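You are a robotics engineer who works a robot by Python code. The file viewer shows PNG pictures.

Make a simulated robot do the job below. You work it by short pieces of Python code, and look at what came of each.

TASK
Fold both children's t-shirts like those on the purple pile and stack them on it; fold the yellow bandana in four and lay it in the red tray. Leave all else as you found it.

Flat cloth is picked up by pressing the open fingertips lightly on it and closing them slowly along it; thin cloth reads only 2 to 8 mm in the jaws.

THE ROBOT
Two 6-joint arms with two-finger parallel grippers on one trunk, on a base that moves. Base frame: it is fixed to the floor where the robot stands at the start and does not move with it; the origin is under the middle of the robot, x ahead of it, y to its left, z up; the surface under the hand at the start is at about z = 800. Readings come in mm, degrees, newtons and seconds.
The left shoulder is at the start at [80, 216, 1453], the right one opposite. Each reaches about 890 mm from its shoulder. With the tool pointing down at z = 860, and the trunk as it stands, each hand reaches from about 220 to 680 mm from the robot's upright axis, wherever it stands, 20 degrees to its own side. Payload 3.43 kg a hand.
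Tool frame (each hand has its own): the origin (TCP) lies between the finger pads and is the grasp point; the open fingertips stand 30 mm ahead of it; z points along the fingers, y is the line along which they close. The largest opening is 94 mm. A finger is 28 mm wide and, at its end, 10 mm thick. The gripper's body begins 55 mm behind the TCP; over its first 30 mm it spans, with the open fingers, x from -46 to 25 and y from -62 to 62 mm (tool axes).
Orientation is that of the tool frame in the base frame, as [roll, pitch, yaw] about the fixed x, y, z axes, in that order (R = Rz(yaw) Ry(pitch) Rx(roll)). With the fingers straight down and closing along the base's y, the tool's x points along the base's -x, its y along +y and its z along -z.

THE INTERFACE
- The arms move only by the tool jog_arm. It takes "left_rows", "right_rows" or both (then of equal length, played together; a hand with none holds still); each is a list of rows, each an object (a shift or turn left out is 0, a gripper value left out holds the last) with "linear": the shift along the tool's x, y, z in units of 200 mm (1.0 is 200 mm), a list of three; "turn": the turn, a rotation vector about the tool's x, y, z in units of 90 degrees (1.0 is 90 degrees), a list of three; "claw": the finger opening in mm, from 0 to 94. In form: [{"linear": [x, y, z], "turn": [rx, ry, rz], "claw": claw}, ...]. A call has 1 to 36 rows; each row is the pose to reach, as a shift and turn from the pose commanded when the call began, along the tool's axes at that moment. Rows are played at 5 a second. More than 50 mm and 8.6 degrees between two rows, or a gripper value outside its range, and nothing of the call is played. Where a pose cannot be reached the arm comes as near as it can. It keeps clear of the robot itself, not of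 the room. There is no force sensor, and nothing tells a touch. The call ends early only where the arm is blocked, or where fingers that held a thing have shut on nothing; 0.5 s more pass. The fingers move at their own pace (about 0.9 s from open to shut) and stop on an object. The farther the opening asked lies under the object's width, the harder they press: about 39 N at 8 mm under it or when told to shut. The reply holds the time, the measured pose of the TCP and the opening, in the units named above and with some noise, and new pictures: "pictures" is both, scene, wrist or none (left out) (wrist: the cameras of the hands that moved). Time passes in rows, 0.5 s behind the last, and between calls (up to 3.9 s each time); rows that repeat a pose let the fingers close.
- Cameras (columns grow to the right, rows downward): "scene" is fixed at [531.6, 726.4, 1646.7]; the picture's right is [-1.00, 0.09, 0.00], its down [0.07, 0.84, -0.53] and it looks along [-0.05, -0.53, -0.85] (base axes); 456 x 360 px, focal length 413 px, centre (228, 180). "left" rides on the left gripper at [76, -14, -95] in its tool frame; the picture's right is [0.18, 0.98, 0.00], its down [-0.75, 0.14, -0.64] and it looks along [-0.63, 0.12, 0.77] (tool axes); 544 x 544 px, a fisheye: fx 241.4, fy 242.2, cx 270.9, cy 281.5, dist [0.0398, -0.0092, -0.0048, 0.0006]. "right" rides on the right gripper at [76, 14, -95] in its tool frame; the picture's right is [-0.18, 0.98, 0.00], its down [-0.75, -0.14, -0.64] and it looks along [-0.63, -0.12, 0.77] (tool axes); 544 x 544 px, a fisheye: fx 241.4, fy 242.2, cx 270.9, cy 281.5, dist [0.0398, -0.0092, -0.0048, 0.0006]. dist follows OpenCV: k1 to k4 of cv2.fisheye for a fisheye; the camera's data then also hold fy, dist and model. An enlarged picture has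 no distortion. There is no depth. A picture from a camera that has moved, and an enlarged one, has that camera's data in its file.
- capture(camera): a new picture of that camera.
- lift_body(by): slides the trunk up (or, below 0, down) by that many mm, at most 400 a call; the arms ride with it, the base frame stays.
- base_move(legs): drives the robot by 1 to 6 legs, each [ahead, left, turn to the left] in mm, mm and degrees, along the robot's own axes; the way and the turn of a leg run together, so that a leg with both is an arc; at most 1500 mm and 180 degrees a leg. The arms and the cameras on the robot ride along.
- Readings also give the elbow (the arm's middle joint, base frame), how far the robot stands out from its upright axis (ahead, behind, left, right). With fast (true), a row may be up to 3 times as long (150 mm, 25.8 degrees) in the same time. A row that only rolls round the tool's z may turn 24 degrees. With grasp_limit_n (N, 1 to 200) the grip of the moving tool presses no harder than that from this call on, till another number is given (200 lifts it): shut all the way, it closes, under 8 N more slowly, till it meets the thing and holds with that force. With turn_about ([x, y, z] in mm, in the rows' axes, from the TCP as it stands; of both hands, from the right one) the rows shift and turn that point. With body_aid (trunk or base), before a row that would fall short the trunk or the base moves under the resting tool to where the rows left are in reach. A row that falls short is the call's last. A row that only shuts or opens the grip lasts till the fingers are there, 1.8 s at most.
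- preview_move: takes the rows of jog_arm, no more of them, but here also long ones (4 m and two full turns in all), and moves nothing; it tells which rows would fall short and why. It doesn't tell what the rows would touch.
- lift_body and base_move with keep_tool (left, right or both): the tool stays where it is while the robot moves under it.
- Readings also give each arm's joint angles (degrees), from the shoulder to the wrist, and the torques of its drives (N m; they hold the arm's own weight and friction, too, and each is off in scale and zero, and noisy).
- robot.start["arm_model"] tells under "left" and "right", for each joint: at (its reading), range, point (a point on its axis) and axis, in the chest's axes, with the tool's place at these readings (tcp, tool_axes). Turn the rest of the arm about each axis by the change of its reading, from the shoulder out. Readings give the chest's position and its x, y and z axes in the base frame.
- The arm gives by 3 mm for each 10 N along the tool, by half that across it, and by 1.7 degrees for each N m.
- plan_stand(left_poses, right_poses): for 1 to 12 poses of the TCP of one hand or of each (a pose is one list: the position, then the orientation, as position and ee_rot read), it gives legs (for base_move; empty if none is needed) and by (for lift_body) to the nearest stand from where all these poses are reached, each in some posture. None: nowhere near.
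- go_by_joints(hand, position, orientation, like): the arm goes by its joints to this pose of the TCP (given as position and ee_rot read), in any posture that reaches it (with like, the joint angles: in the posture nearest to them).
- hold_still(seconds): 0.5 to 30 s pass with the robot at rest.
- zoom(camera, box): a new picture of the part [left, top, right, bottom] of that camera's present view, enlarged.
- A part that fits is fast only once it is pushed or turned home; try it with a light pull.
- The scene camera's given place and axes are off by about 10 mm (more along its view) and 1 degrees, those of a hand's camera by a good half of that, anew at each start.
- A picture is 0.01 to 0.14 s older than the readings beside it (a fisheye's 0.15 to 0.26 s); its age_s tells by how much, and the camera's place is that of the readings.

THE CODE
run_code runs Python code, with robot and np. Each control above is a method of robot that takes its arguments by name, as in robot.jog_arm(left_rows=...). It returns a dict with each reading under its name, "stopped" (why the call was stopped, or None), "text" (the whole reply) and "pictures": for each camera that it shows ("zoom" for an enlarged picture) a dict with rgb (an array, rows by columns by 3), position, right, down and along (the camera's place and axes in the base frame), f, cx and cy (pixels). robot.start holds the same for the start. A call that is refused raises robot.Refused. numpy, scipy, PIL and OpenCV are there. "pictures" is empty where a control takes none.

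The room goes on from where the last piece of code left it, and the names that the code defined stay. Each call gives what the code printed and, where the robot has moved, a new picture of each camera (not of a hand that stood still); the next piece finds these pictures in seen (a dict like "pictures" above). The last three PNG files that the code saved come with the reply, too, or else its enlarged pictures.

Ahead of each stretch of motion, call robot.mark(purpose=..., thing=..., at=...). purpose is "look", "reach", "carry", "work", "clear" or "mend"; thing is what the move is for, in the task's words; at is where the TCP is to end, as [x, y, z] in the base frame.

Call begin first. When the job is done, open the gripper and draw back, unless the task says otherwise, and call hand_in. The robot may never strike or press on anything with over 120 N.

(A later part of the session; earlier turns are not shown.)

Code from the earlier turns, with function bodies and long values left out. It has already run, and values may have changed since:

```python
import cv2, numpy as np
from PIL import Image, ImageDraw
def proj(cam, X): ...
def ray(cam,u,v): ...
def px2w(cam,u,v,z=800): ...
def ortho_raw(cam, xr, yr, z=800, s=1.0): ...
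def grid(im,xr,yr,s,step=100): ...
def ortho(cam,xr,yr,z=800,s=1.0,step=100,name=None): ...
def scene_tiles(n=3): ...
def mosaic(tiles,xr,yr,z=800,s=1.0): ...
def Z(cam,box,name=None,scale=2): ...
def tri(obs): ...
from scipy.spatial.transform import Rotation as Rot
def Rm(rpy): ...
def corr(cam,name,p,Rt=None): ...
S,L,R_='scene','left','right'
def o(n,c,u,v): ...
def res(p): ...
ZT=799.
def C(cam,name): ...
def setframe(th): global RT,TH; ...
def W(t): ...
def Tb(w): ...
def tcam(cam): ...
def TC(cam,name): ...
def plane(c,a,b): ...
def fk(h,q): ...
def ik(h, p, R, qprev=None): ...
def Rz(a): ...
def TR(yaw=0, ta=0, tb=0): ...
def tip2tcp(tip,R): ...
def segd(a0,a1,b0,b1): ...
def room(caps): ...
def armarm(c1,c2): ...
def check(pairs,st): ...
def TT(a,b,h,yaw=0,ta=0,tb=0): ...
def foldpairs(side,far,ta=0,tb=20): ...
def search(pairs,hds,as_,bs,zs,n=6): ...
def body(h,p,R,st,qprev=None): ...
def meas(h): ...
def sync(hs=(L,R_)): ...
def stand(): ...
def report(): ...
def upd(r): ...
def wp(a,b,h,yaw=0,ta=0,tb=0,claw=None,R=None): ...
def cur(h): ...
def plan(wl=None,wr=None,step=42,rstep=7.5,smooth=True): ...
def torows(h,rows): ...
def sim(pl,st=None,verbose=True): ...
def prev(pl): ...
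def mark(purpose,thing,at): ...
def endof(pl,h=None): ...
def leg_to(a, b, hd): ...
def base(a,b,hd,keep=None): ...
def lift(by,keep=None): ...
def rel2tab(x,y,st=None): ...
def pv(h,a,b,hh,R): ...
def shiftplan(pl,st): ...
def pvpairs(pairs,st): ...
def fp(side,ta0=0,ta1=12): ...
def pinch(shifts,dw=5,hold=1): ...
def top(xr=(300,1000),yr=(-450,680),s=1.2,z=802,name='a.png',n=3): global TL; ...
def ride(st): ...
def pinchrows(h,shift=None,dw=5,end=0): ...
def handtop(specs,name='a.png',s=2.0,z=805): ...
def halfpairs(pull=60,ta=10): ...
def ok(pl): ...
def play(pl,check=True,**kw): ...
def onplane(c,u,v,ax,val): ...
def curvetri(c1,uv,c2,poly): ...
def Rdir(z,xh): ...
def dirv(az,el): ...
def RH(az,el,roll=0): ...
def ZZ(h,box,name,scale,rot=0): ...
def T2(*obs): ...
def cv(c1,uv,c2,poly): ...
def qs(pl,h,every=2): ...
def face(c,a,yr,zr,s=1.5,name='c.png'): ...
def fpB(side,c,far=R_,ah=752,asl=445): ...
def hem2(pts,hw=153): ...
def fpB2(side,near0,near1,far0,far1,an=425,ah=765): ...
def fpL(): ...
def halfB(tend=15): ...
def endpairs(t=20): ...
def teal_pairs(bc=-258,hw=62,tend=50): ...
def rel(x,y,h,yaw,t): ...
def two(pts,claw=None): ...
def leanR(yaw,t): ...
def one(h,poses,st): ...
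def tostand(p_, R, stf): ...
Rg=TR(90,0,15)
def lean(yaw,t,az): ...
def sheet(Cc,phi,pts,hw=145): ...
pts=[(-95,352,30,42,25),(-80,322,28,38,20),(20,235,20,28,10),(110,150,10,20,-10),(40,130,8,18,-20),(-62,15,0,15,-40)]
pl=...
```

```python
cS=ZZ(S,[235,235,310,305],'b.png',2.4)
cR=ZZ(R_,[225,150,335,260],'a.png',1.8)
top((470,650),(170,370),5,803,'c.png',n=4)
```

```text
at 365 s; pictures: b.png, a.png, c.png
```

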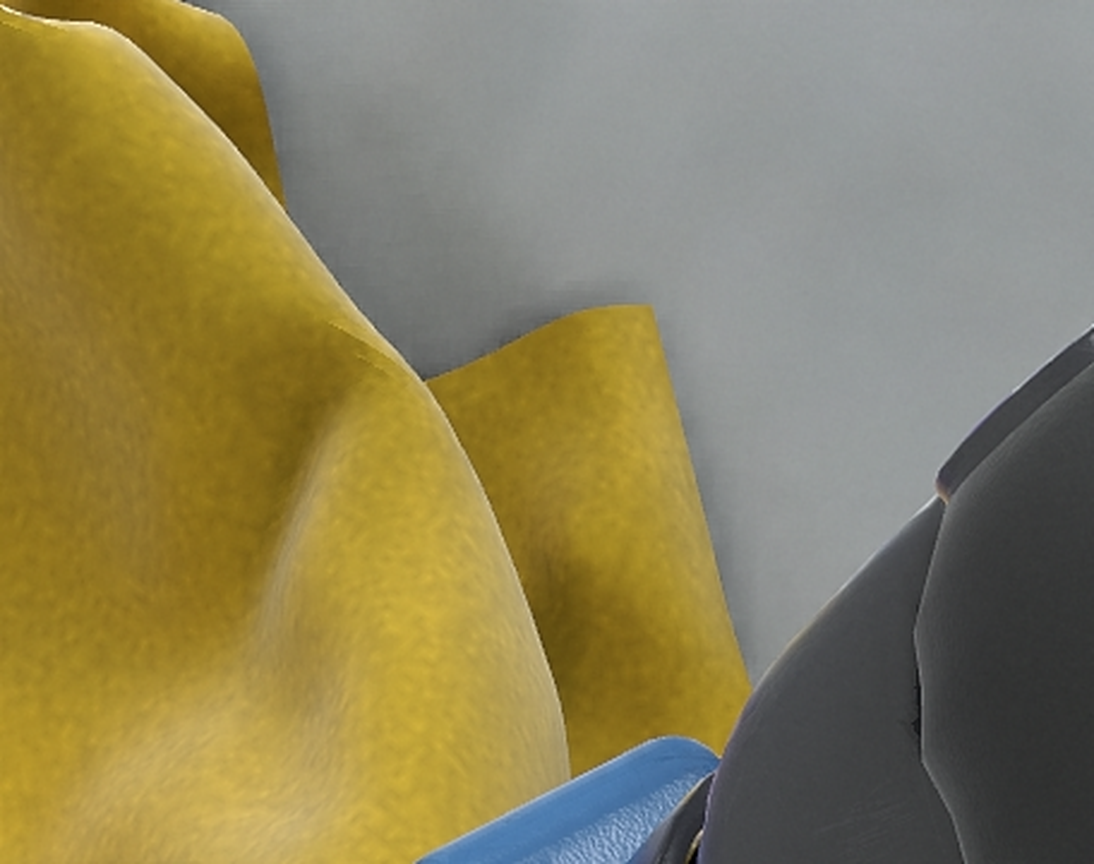

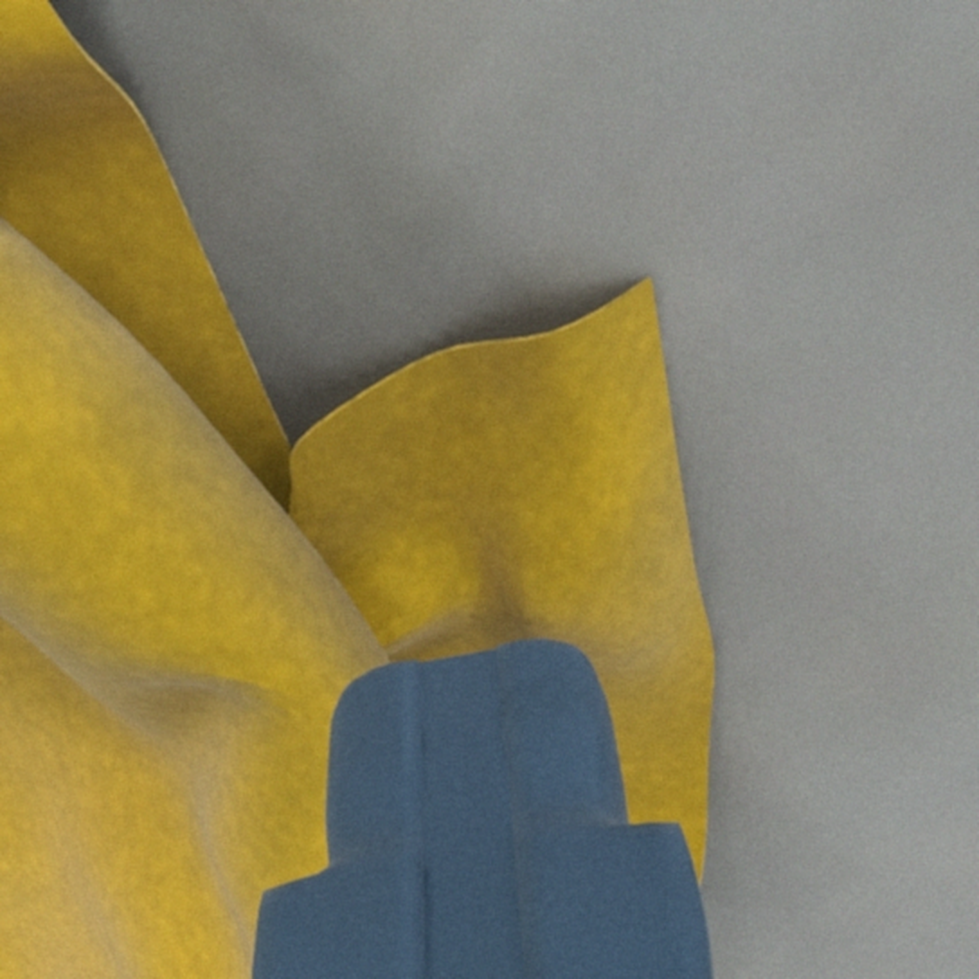

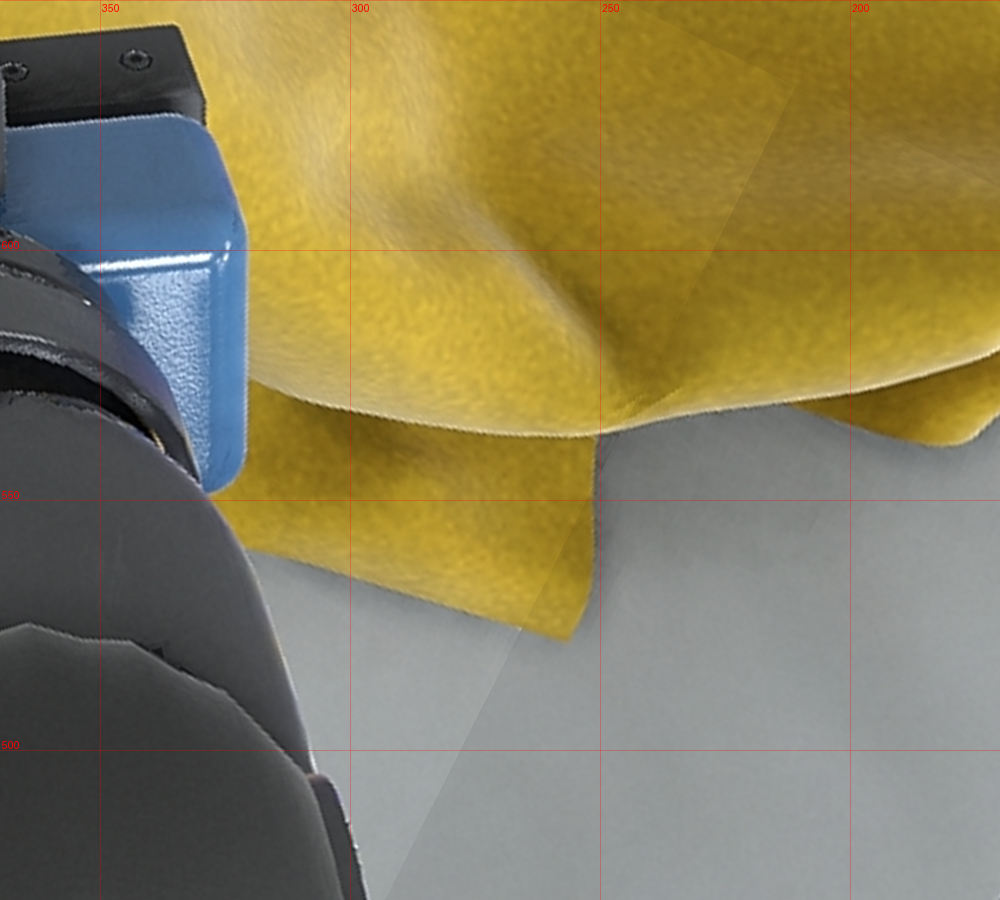

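```python
Rg=TR(122,0,0)
mark('mend','yellow bandana, second corner',tip2tcp([546,271,828],Rg))
lift(-70)
dg=np.array([np.cos(np.radians(32)),np.sin(np.radians(32))]); cp=np.array([522,256])+27*dg
pl=plan(None,[wp(528,245,48,R=lean(100,10,50),claw=32),wp(cp[0]-3,cp[1]-2,28,R=Rg,claw=32)],step=25); sim(pl)
print(one(R_,[(tip2tcp([*cp,799],Rg),Rg)],stand()))
play(pl); report()
cR=ZZ(R_,[190,130,380,330],'a.png',2.0)
cS=ZZ(S,[205,195,315,315],'b.png',2.4)
handtop([(R_,(470,620),(200,350))],'c.png',5,803)
```

```text
9 rows {'reach': (14.0, 'right', 8, 'j1'), 'room': (125, 'right', 8, 'table/3'), 'arms': (59, 8), 'dq': (8.1, 'right', 8)}
(np.float64(10.5), 97, 'table/3')
t 368.5 stand [ 5.8100e+01  1.2550e+02 -4.0000e-01  1.4211e+03] stopped None
  left tip [690.8 425.7 878.7] err [ 0.2  0.3 -0.8] ang 0.0 open 1.7 q [10.0, 15.0, 0.0, 83.0, 2.0, -71.0, -5.0] tq [-1.49, 19.93, -1.04, 5.74, 0.08, 0.83, -0.14]
  right tip [542.3 268.3 826.6] err [ 0.2  0.1 -0.4] ang 0.4 open 31.9 q [-42.0, 34.0, 0.0, 49.0, -0.0, -82.0, -80.0] tq [0.1, 17.55, -0.37, 8.61, 0.16, -0.21, 0.26]
at 368 s; pictures: scene, right, left, a.png, b.png, c.png
```

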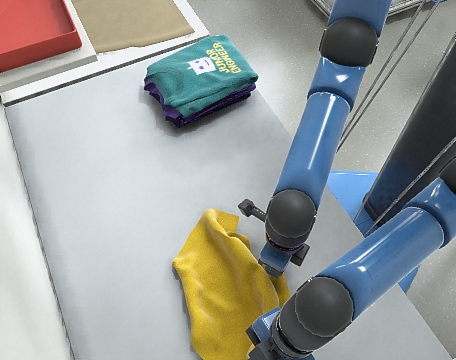

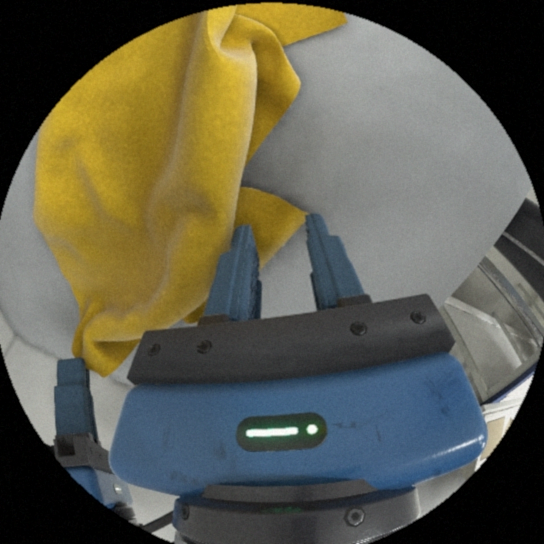

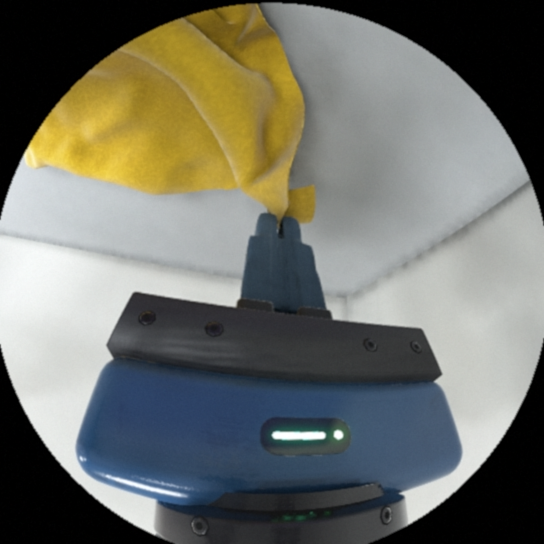

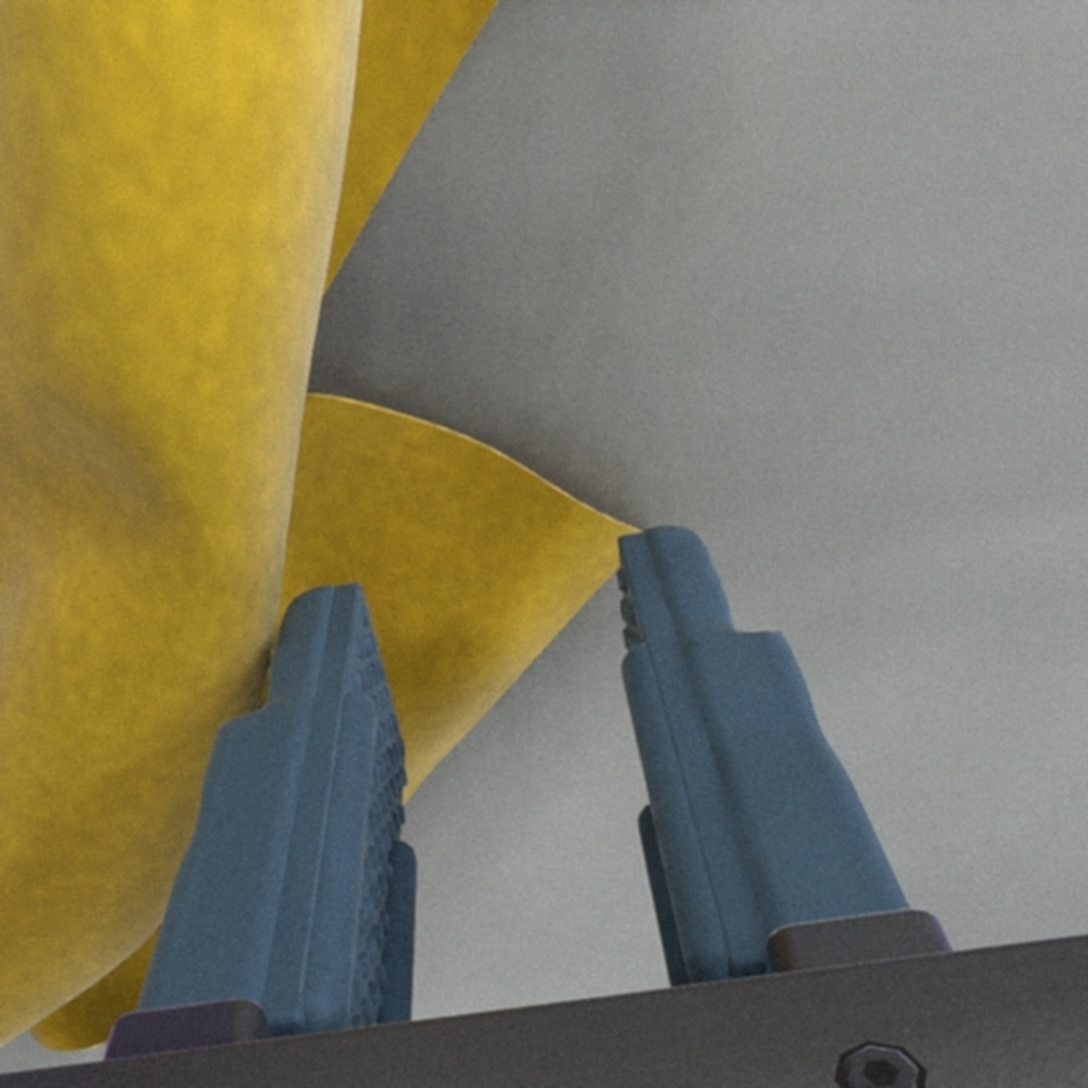

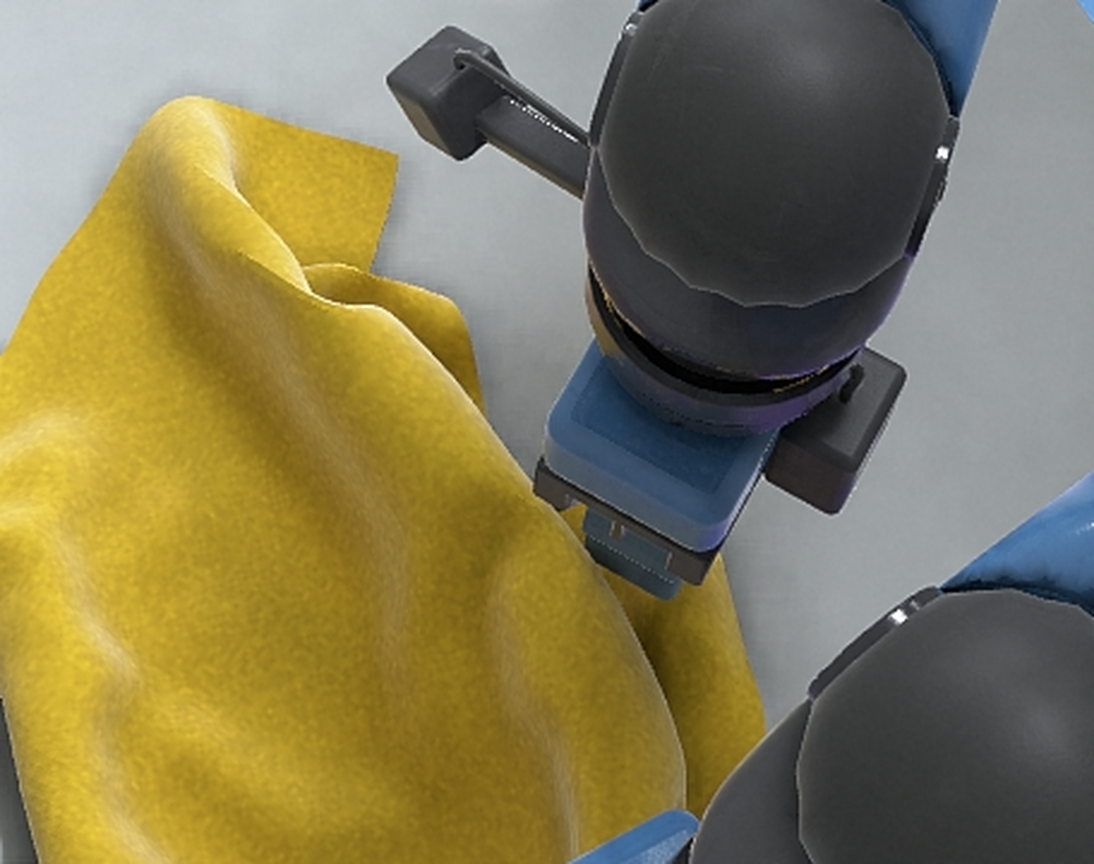

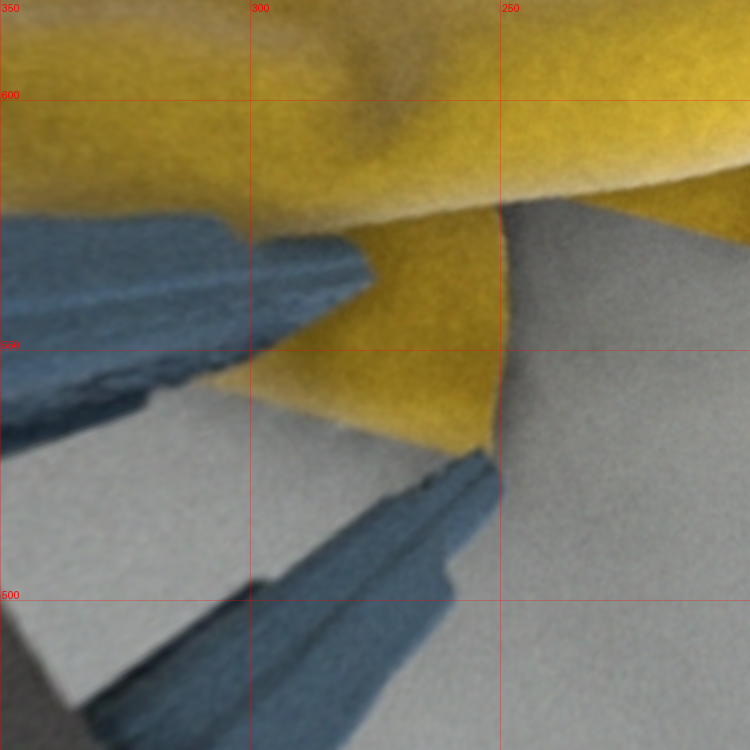

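```python
dg=np.array([np.cos(np.radians(33)),np.sin(np.radians(33))]); cp=np.array([528,252])+27*dg
pl=plan(None,[wp(cp[0]-2,cp[1],13,R=Rg),wp(*cp,0,R=Rg)],step=[9,6])
mark('mend','yellow bandana, second corner',endof(pl,R_))
play(pl); report()
cR=ZZ(R_,[190,130,380,330],'a.png',2.0)
pinch({R_:None},dw=4); report()
cR=ZZ(R_,[190,130,380,330],'b.png',2.0)
```

```text
t 369.7 stand [ 5.6800e+01  1.2470e+02 -4.0000e-01  1.4213e+03] stopped None
  left tip [690.  425.3 879.5] err [-0.6 -0.1  0. ] ang 0.0 open 1.7 q [10.0, 15.0, 0.0, 83.0, 2.0, -71.0, -5.0] tq [-1.54, 19.32, -1.16, 5.58, 0.07, 0.99, -0.13]
  right tip [551.6 267.2 801.4] err [0.8 0.5 2.4] ang 0.4 open 31.9 q [-41.0, 38.0, 0.0, 36.0, -0.0, -74.0, -81.0] tq [-0.47, 16.83, 0.13, 6.08, 0.24, 0.25, 0.18]
t 373.2 stand [ 5.7200e+01  1.2480e+02 -4.0000e-01  1.4211e+03] stopped None
  left tip [690.  425.1 879.2] err [-0.5 -0.2 -0.3] ang 0.0 open 1.7 q [10.0, 15.0, 0.0, 83.0, 2.0, -71.0, -5.0] tq [-1.39, 19.28, -0.96, 5.81, 0.03, 0.9, -0.11]
  right tip [551.4 267.  801.4] err [0.4 0.2 2.4] ang 0.6 open 0.0 q [-41.0, 38.0, 0.0, 37.0, -0.0, -74.0, -81.0] tq [-1.08, 16.23, 0.13, 6.81, 0.24, 0.03, 0.17]
at 373 s; pictures: scene, right, a.png, b.png
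```

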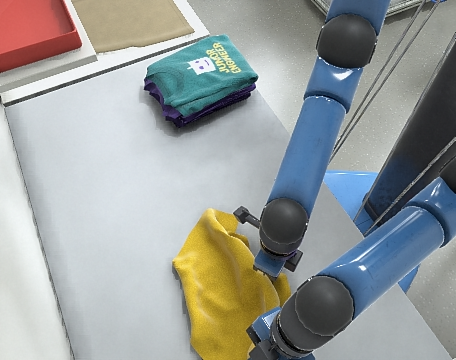

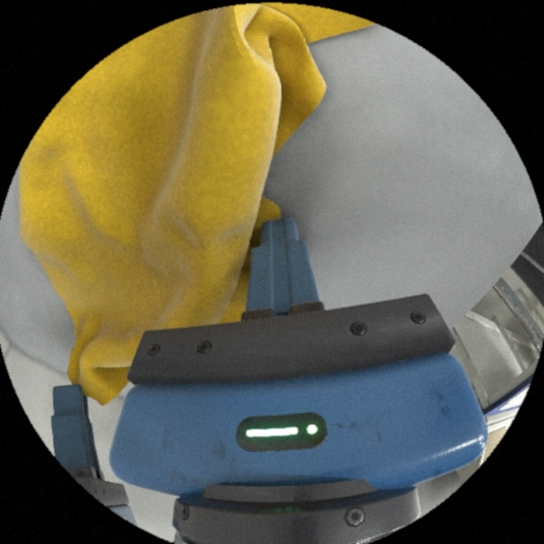

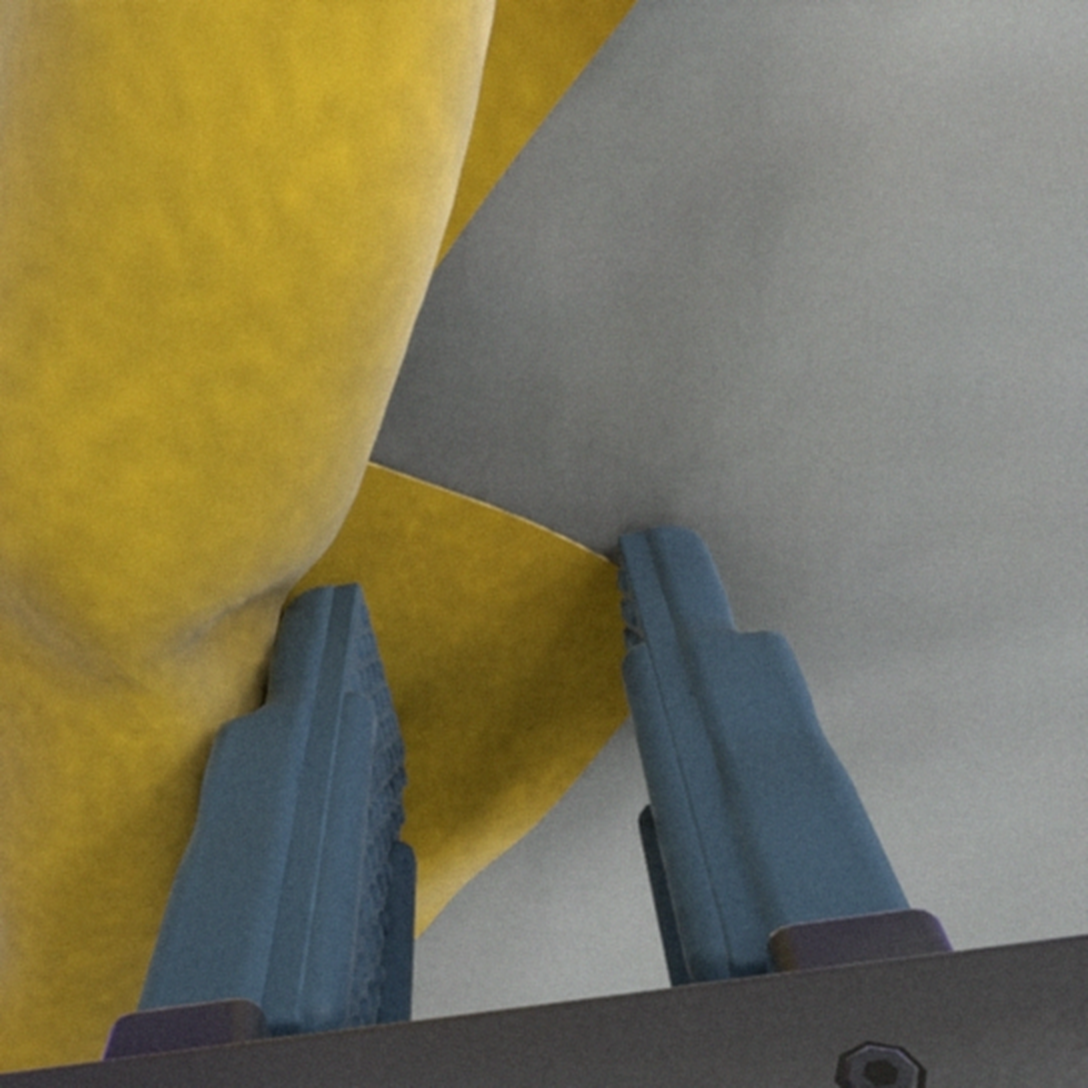

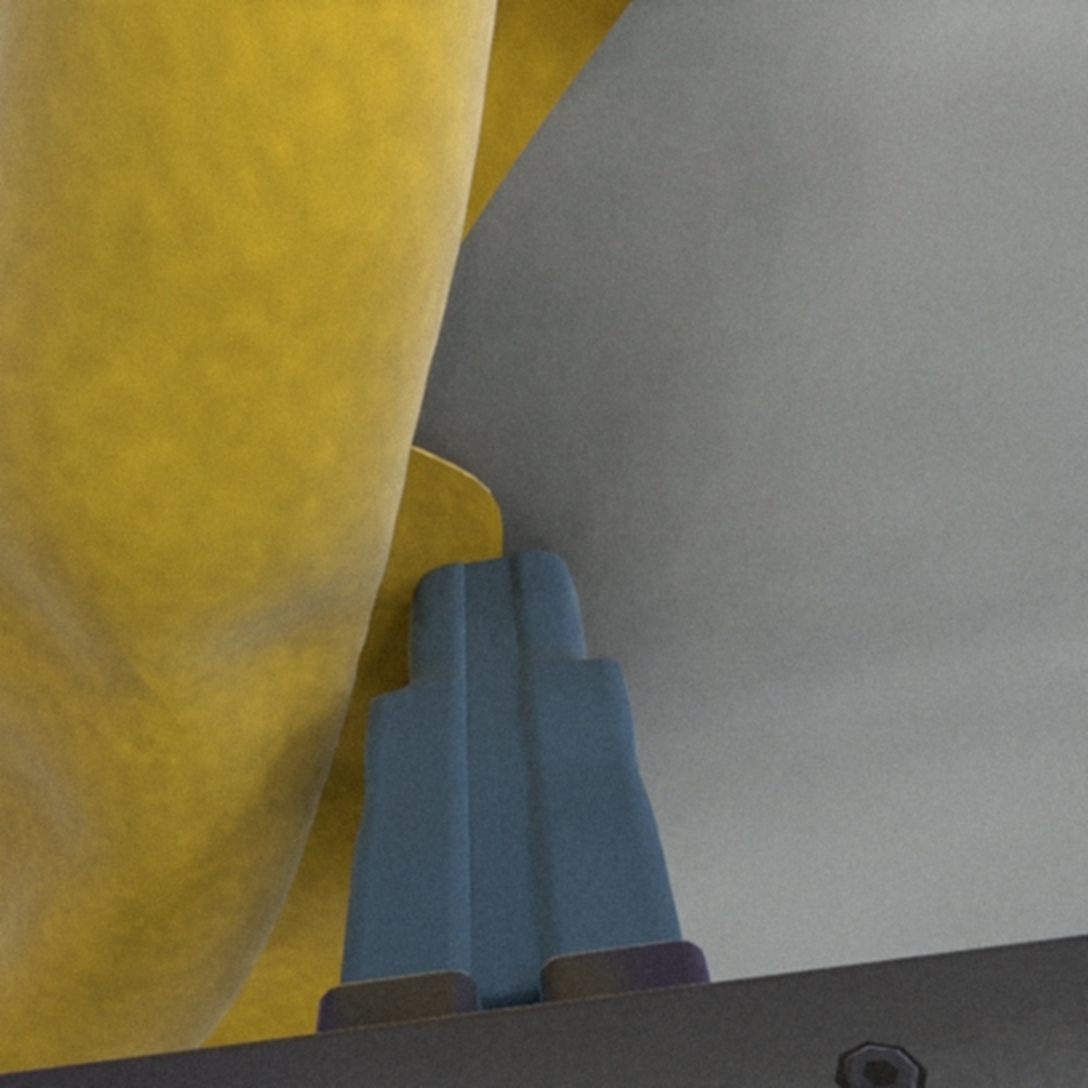

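```python
t0=cur(R_)[0]
pl=plan(None,[wp(t0[0]-8,t0[1]-6,26,R=Rg)],step=9)
mark('mend','yellow bandana, second corner',endof(pl,R_))
play(pl); report()
cR=ZZ(R_,[190,130,380,330],'a.png',2.0)
cS=ZZ(S,[225,225,315,315],'b.png',2.4)
```

```text
t 374.6 stand [ 5.7600e+01  1.2500e+02 -4.0000e-01  1.4211e+03] stopped None
  left tip [690.2 425.3 879. ] err [-0.4 -0.1 -0.5] ang 0.0 open 1.7 q [10.0, 15.0, 0.0, 83.0, 2.0, -71.0, -5.0] tq [-1.47, 19.35, -0.78, 5.97, 0.07, 0.89, -0.16]
  right tip [542.4 260.8 825. ] err [-0.5  0.1  0. ] ang 0.5 open 0.0 q [-41.0, 32.0, 0.0, 51.0, -0.0, -83.0, -81.0] tq [-0.71, 18.79, 0.09, 8.3, 0.13, -0.02, 0.11]
at 375 s; pictures: scene, right, a.png, b.png
```

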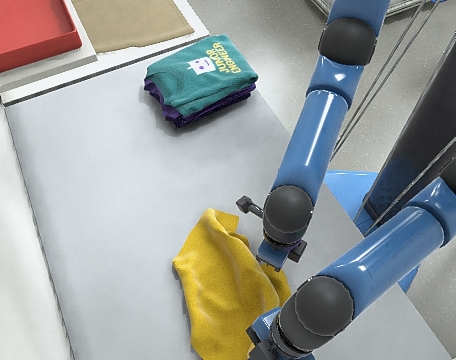

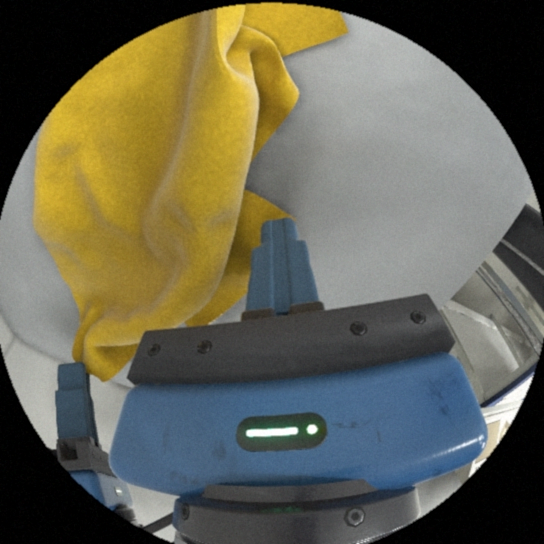

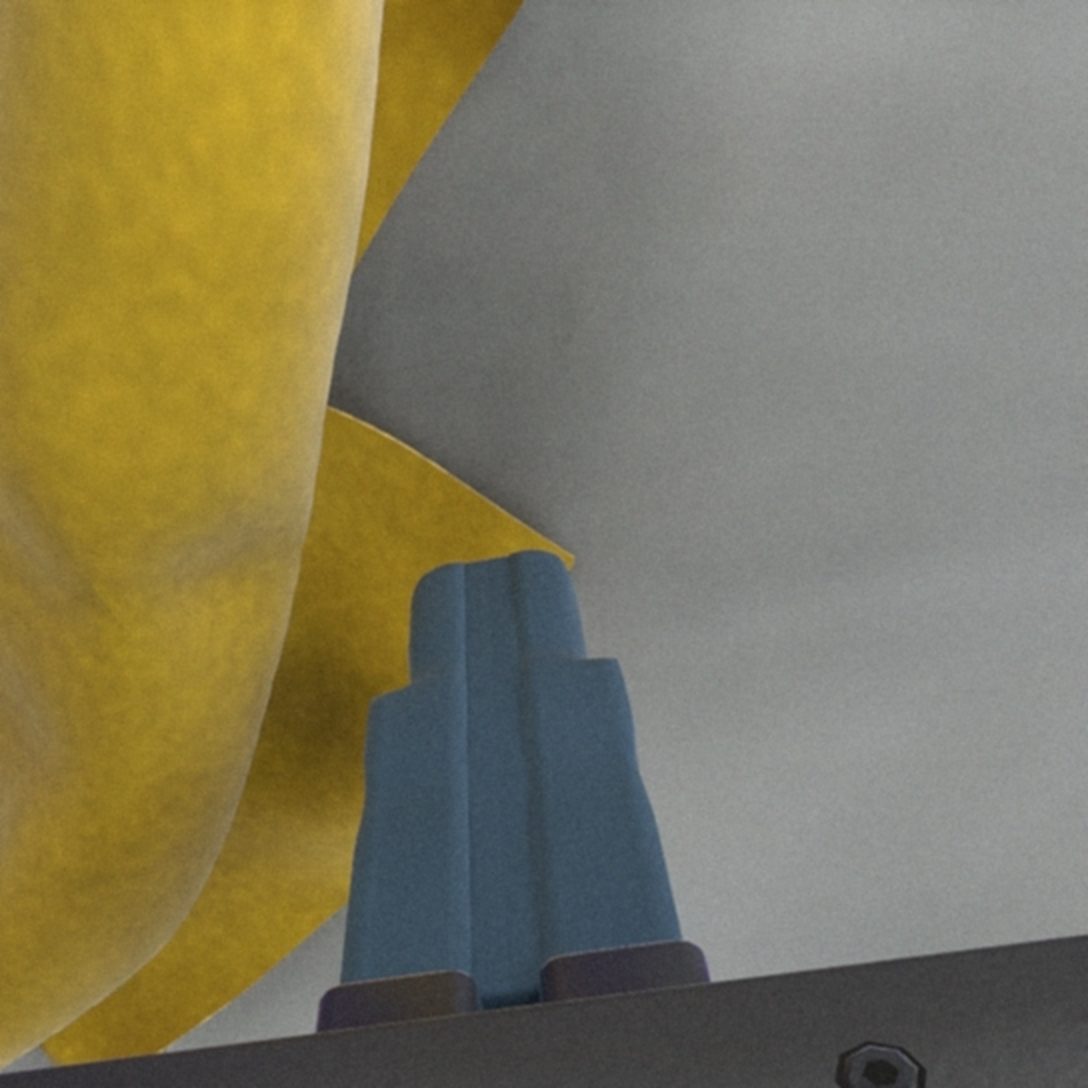

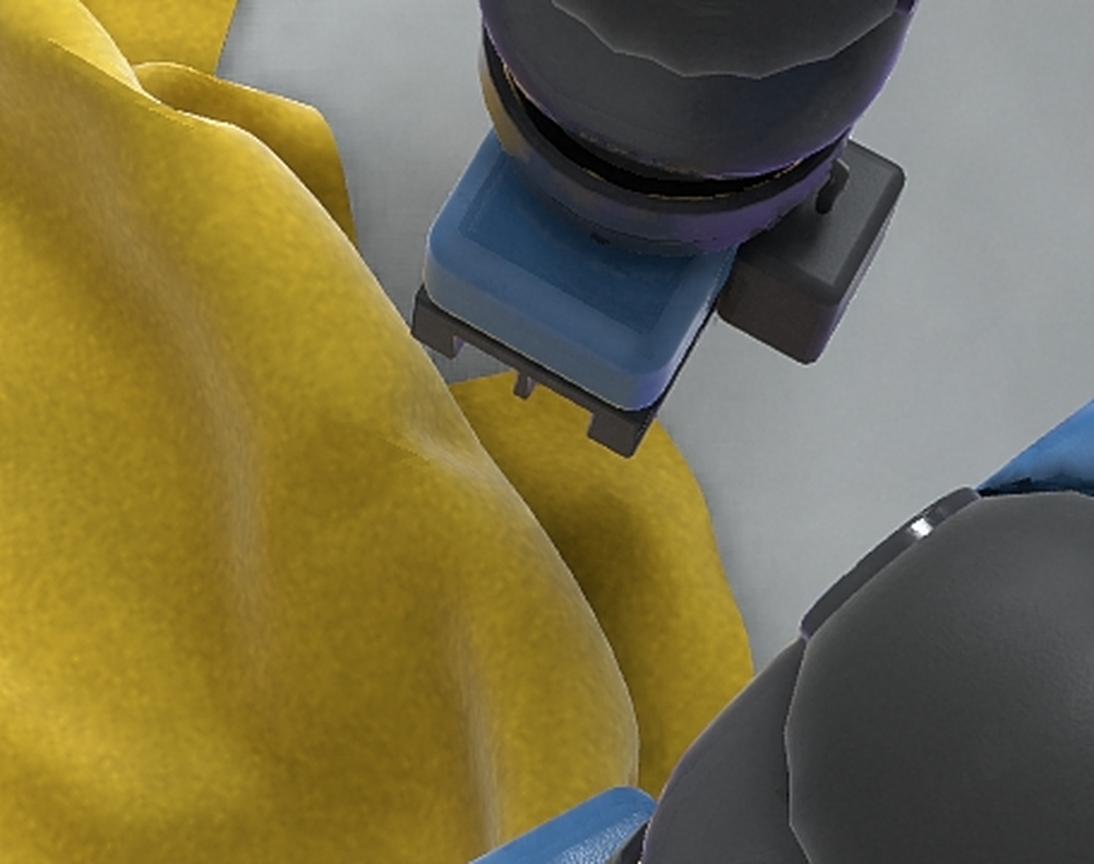

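```python
print('tip',onplane(cR,573/2,562/2,2,802),'edge2',onplane(cR,330/2,407/2,2,806),'Ea',onplane(cR,345/2,905/2,2,804),onplane(cR,165/2,1050/2,2,804))
for uv in ((660,425),(700,490),(730,590),(752,680)): print('Ea scene',onplane(cS,uv[0]/2.4,uv[1]/2.4,2,804))
for uv in ((455,390),(540,535),(610,640),(637,740)): print('body fold',onplane(cS,uv[0]/2.4,uv[1]/2.4,2,838))
```

```text
tip [535. 253. 802.] edge2 [575. 243. 806.] Ea [546. 330. 804.] [569. 383. 804.]
Ea scene [531. 276. 804.]
Ea scene [531. 292. 804.]
Ea scene [536. 314. 804.]
Ea scene [542. 332. 804.]
body fold [575. 258. 838.]
body fold [574. 293. 838.]
body fold [572. 319. 838.]
body fold [577. 338. 838.]
at 375 s; pictures: none, as the robot has not moved
```

```python
Rg=TR(176,0,0)
pl=plan(None,[wp(546,283,24,R=Rg,claw=40),wp(548.5,286,8,R=Rg),wp(548.5,286,-2.5,R=Rg)],step=[20,10,5],rstep=10); sim(pl)
pl=plan(None,[wp(546,283,24,R=Rg,claw=40),wp(548.5,286,8,R=Rg),wp(548.5,286,-2.5,R=Rg)],step=[20,10,5]); w=sim(pl); print(ok(pl))
```

```text
11 rows {'reach': (-1.8, 'right', 10, 'D'), 'room': (94, 'right', 10, 'table/3'), 'arms': (47, 5), 'dq': (8.9, 'right', 5)}
13 rows {'reach': (-1.8, 'right', 12, 'D'), 'room': (94, 'right', 12, 'table/3'), 'arms': (47, 7), 'dq': (6.6, 'right', 7)}
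True
at 375 s; pictures: scene
```

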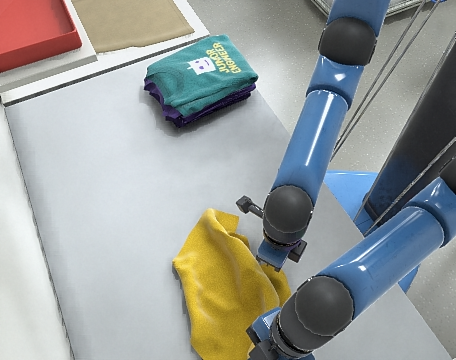

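```python
pl=plan(None,[wp(542,275,27,R=TR(155),claw=20),wp(546,284,22,R=Rg,claw=40),wp(548.5,286,8,R=Rg),wp(548.5,286,-2.5,R=Rg)],step=[20,20,10,5])
mark('mend','yellow bandana, second corner',endof(pl,R_))
play(pl); report()
cR=ZZ(R_,[190,130,380,330],'a.png',2.0)
pinch({R_:None},dw=4); report()
cR=ZZ(R_,[190,130,380,330],'b.png',2.0)
```

```text
t 377.4 stand [ 5.5400e+01  1.2420e+02 -4.0000e-01  1.4214e+03] stopped None
  left tip [688.9 424.7 880.1] err [-1.6 -0.7  0.6] ang 0.1 open 1.7 q [10.0, 15.0, 0.0, 83.0, 2.0, -71.0, -5.0] tq [-1.47, 19.25, -1.11, 5.47, 0.06, 0.92, -0.1]
  right tip [549.4 286.5 801.3] err [0.8 0.5 4.8] ang 0.4 open 39.9 q [-43.0, 45.0, 0.0, 23.0, -0.0, -68.0, -133.0] tq [-0.6, 15.34, -0.01, 5.16, 0.11, 0.86, 0.19]
t 384.7 stand [ 5.6500e+01  1.2460e+02 -4.0000e-01  1.4211e+03] stopped None
  left tip [689.5 425.2 879.6] err [-1.1 -0.2  0.1] ang 0.1 open 1.7 q [10.0, 15.0, 0.0, 83.0, 2.0, -71.0, -5.0] tq [-1.54, 19.43, -0.94, 5.72, 0.06, 0.89, -0.15]
  right tip [550.3 288.1 801.4] err [1.5 2.  4.9] ang 0.7 open 4.6 q [-43.0, 44.0, 0.0, 25.0, -0.0, -68.0, -133.0] tq [-0.54, 13.4, -0.19, 4.09, 0.07, -0.08, 0.22]
at 385 s; pictures: scene, right, a.png, b.png
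```

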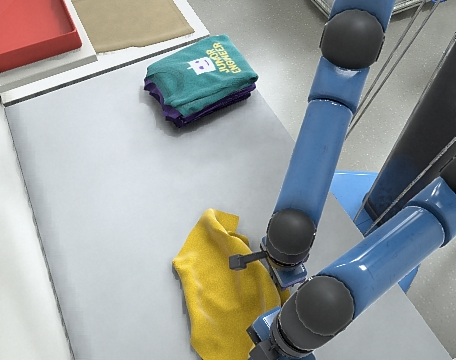

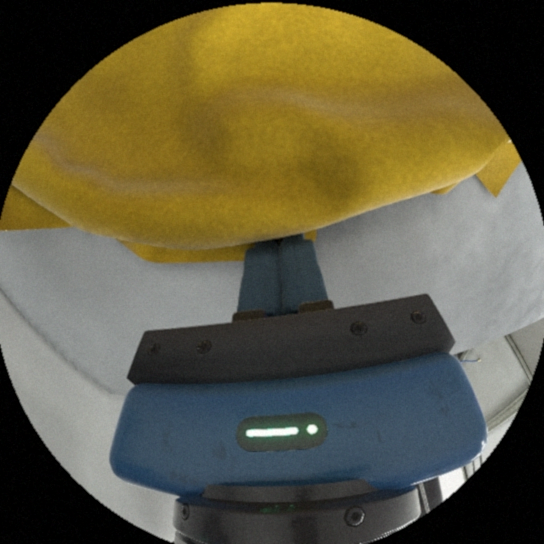

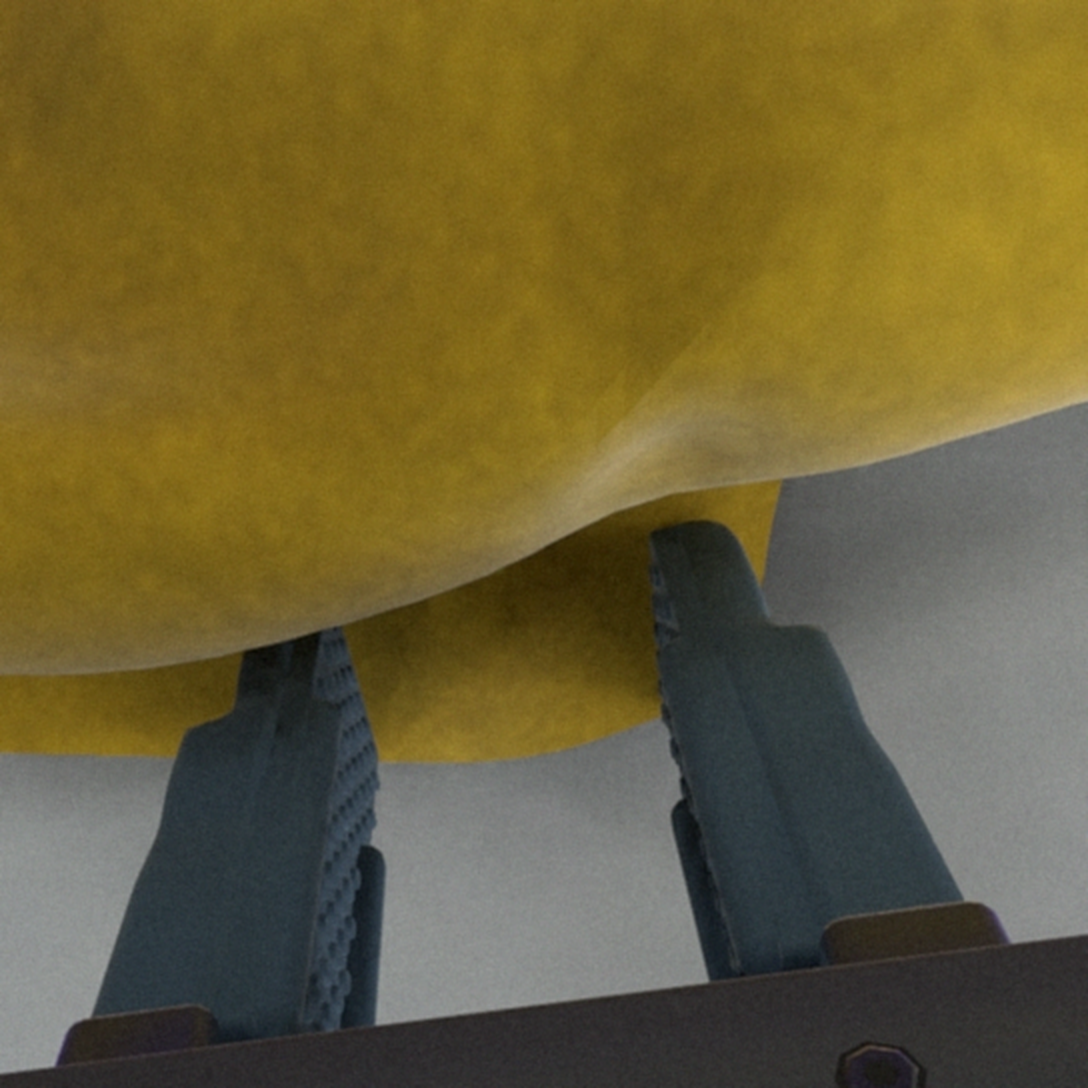

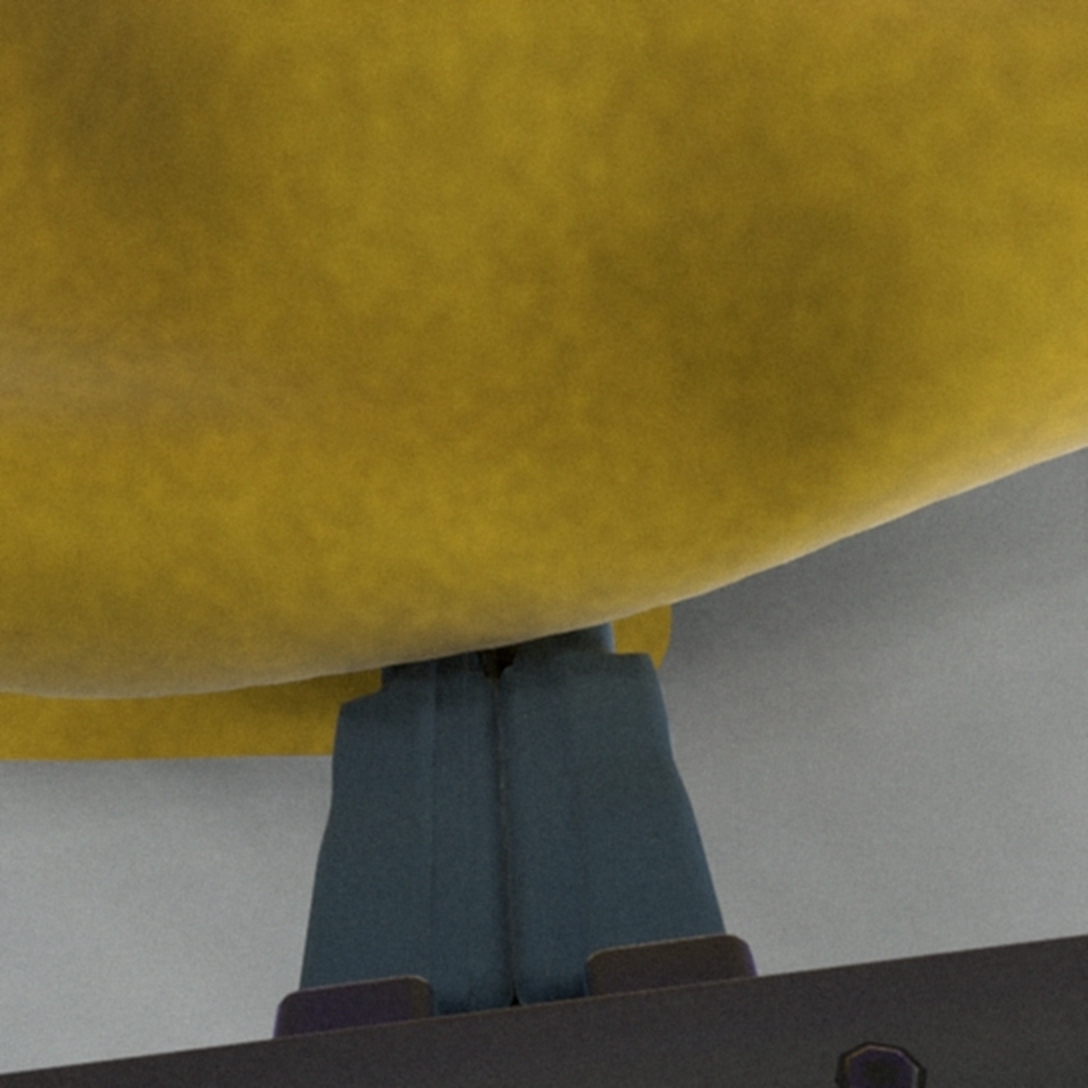

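```python
def sheet(Cc,phi,pts,hw=125):
    e=np.array([np.sin(np.radians(phi)),np.cos(np.radians(phi))]); n=np.array([e[1],-e[0]]); wl=[];wr=[]
    for x,h,tl,tr,azr in pts:
        M=np.array(Cc)+x*n
        wl.append(wp(*(M+hw*e),h,R=lean(49-phi,tl,-5))); wr.append(wp(*(M-hw*e),h,R=lean(180-phi,tr,azr)))
    return wl,wr
pts=[(-95,360,42,52,32),(-80,322,38,48,30),(20,235,26,36,20),(110,150,15,24,15),(40,130,10,20,20),(-62,12,0,3,20)]
for Cc,phi in (((600,180),50),((620,180),45),((610,200),40)):
    wl,wr=sheet(Cc,phi,pts)
    pl=plan([wp(692,428,100,R=leanR(5,27)),wp(680,410,190,R=leanR(3,32))]+wl,[wp(535,270,40,R=lean(172,6,40)),wp(515,235,160,R=lean(155,27,40))]+wr,step=35); sim(pl); print(ok(pl))
```

```text
31 rows {'reach': (-2.6, 'right', 12, 'j4'), 'room': (109, 'right', 30, 'table/3'), 'arms': (61, 0), 'dq': (14.5, 'right', 1)}
right hand would fall short: row 12, 13, 14 (row 12: joint 3 at its end (1 is at the shoulder); short by 5.0 mm and 1.0 degrees; another posture of the arm reaches the last pose; with body_aid the robot looks for a place from which the rows are in reach)
False
31 rows {'reach': (-1.7, 'right', 12, 'j4'), 'room': (92, 'right', 22, 'shelf/5'), 'arms': (61, 0), 'dq': (14.5, 'right', 1)}
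right hand would fall short: row 13, 14 (row 13: joint 3 at its end (1 is at the shoulder); short by 11.0 mm and 4.0 degrees; another posture of the arm reaches the last pose; with body_aid the robot looks for a place from which the rows are in reach)
False
31 rows {'reach': (-1.9, 'right', 12, 'j4'), 'room': (94, 'right', 22, 'shelf/5'), 'arms': (61, 0), 'dq': (14.5, 'right', 1)}
right hand would fall short: row 13, 14 (row 13: joint 3 at its end (1 is at the shoulder); short by 12.0 mm and 4.0 degrees; another posture of the arm reaches the last pose; with body_aid the robot looks for a place from which the rows are in reach)
False
at 385 s; pictures: scene
```

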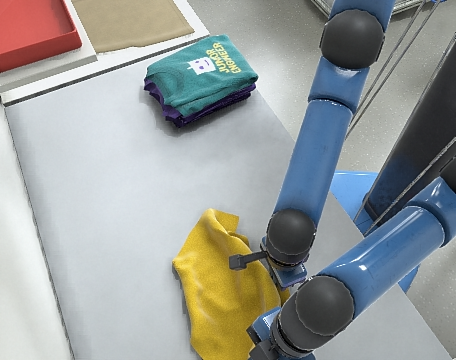

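```python
st=stand()
for a,b in ((470,170),(500,160),(530,150),(560,150)):
    print(a,b,[(t,one(R_,[(tip2tcp([a,b,ZT+362],lean(138,t,30)),lean(138,t,30))],st)[0].item()) for t in (30,36,42,48,54)])
for a,b in ((660,350),(690,340),(720,330)):
    print(a,b,[(t,one(L,[(tip2tcp([a,b,ZT+362],lean(7,t,-5)),lean(7,t,-5))],st)[0].item()) for t in (24,30,36,42,48)])
```

```text
470 170 [(30, -11.6), (36, -4.6), (42, 3.0), (48, 1.1), (54, 0.0)]
500 160 [(30, -9.9), (36, -3.0), (42, 4.8), (48, 3.9), (54, 2.7)]
530 150 [(30, -8.0), (36, -1.3), (42, 6.3), (48, 7.3), (54, 5.9)]
560 150 [(30, -5.5), (36, 0.9), (42, 8.2), (48, 11.9), (54, 10.4)]
660 350 [(24, -7.6), (30, -2.2), (36, 3.8), (42, 10.7), (48, 18.4)]
690 340 [(24, -4.1), (30, 1.0), (36, 6.8), (42, 13.4), (48, 20.8)]
720 330 [(24, -0.5), (30, 4.4), (36, 9.9), (42, 16.3), (48, 23.4)]
at 385 s; pictures: none, as the robot has not moved
```

```python
Cc=(640,185);phi=42
wl,wr=sheet(Cc,phi,[(-75,362,40,46,30)],hw=122)
pl=plan([wp(692,428,100,R=leanR(5,27)),wp(682,405,195,R=leanR(5,31))]+wl,[wp(538,270,40,R=lean(172,6,40)),wp(528,222,170,R=lean(157,27,40))]+wr,step=[14,28,30]); sim(pl)
print(wl[0][0],wr[0][0])
mark('work','yellow bandana, spread',endof(pl,R_))
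play(pl); report()
cS=ZZ(S,[100,60,380,360],'b.png',2.4)
ims=[robot.capture(camera=h)['pictures'][h]['rgb'] for h in (L,R_)]
Image.fromarray(np.hstack(ims)).resize((1632,816),Image.LANCZOS).save('c.png')
```

```text
16 rows {'reach': (3.3, 'right', 15, 'j4'), 'room': (100, 'right', 0, 'table/3'), 'arms': (56, 0), 'dq': (10.6, 'right', 4)}
[ 665.89807206  325.84846419 1161.        ] [ 502.63020411  144.52112677 1161.        ]
t 388.5 stand [ 5.7800e+01  1.2510e+02 -4.0000e-01  1.4211e+03] stopped None
  left tip [ 665.1  326.9 1160.5] err [-0.8  1.1 -0.5] ang 0.2 open 1.7 q [0.0, 22.0, 0.0, 125.0, 4.0, -106.0, 9.0] tq [-1.18, 19.47, -0.88, 3.78, 0.11, 1.34, -0.13]
  right tip [ 500.9  144.4 1160.2] err [-1.7 -0.2 -0.8] ang 0.1 open 2.1 q [-35.0, 6.0, 0.0, 144.0, -4.0, -104.0, -106.0] tq [-0.74, 9.16, 0.01, 6.56, 0.14, 1.22, 0.11]
at 392 s; pictures: scene, right, left, b.png, c.png
```

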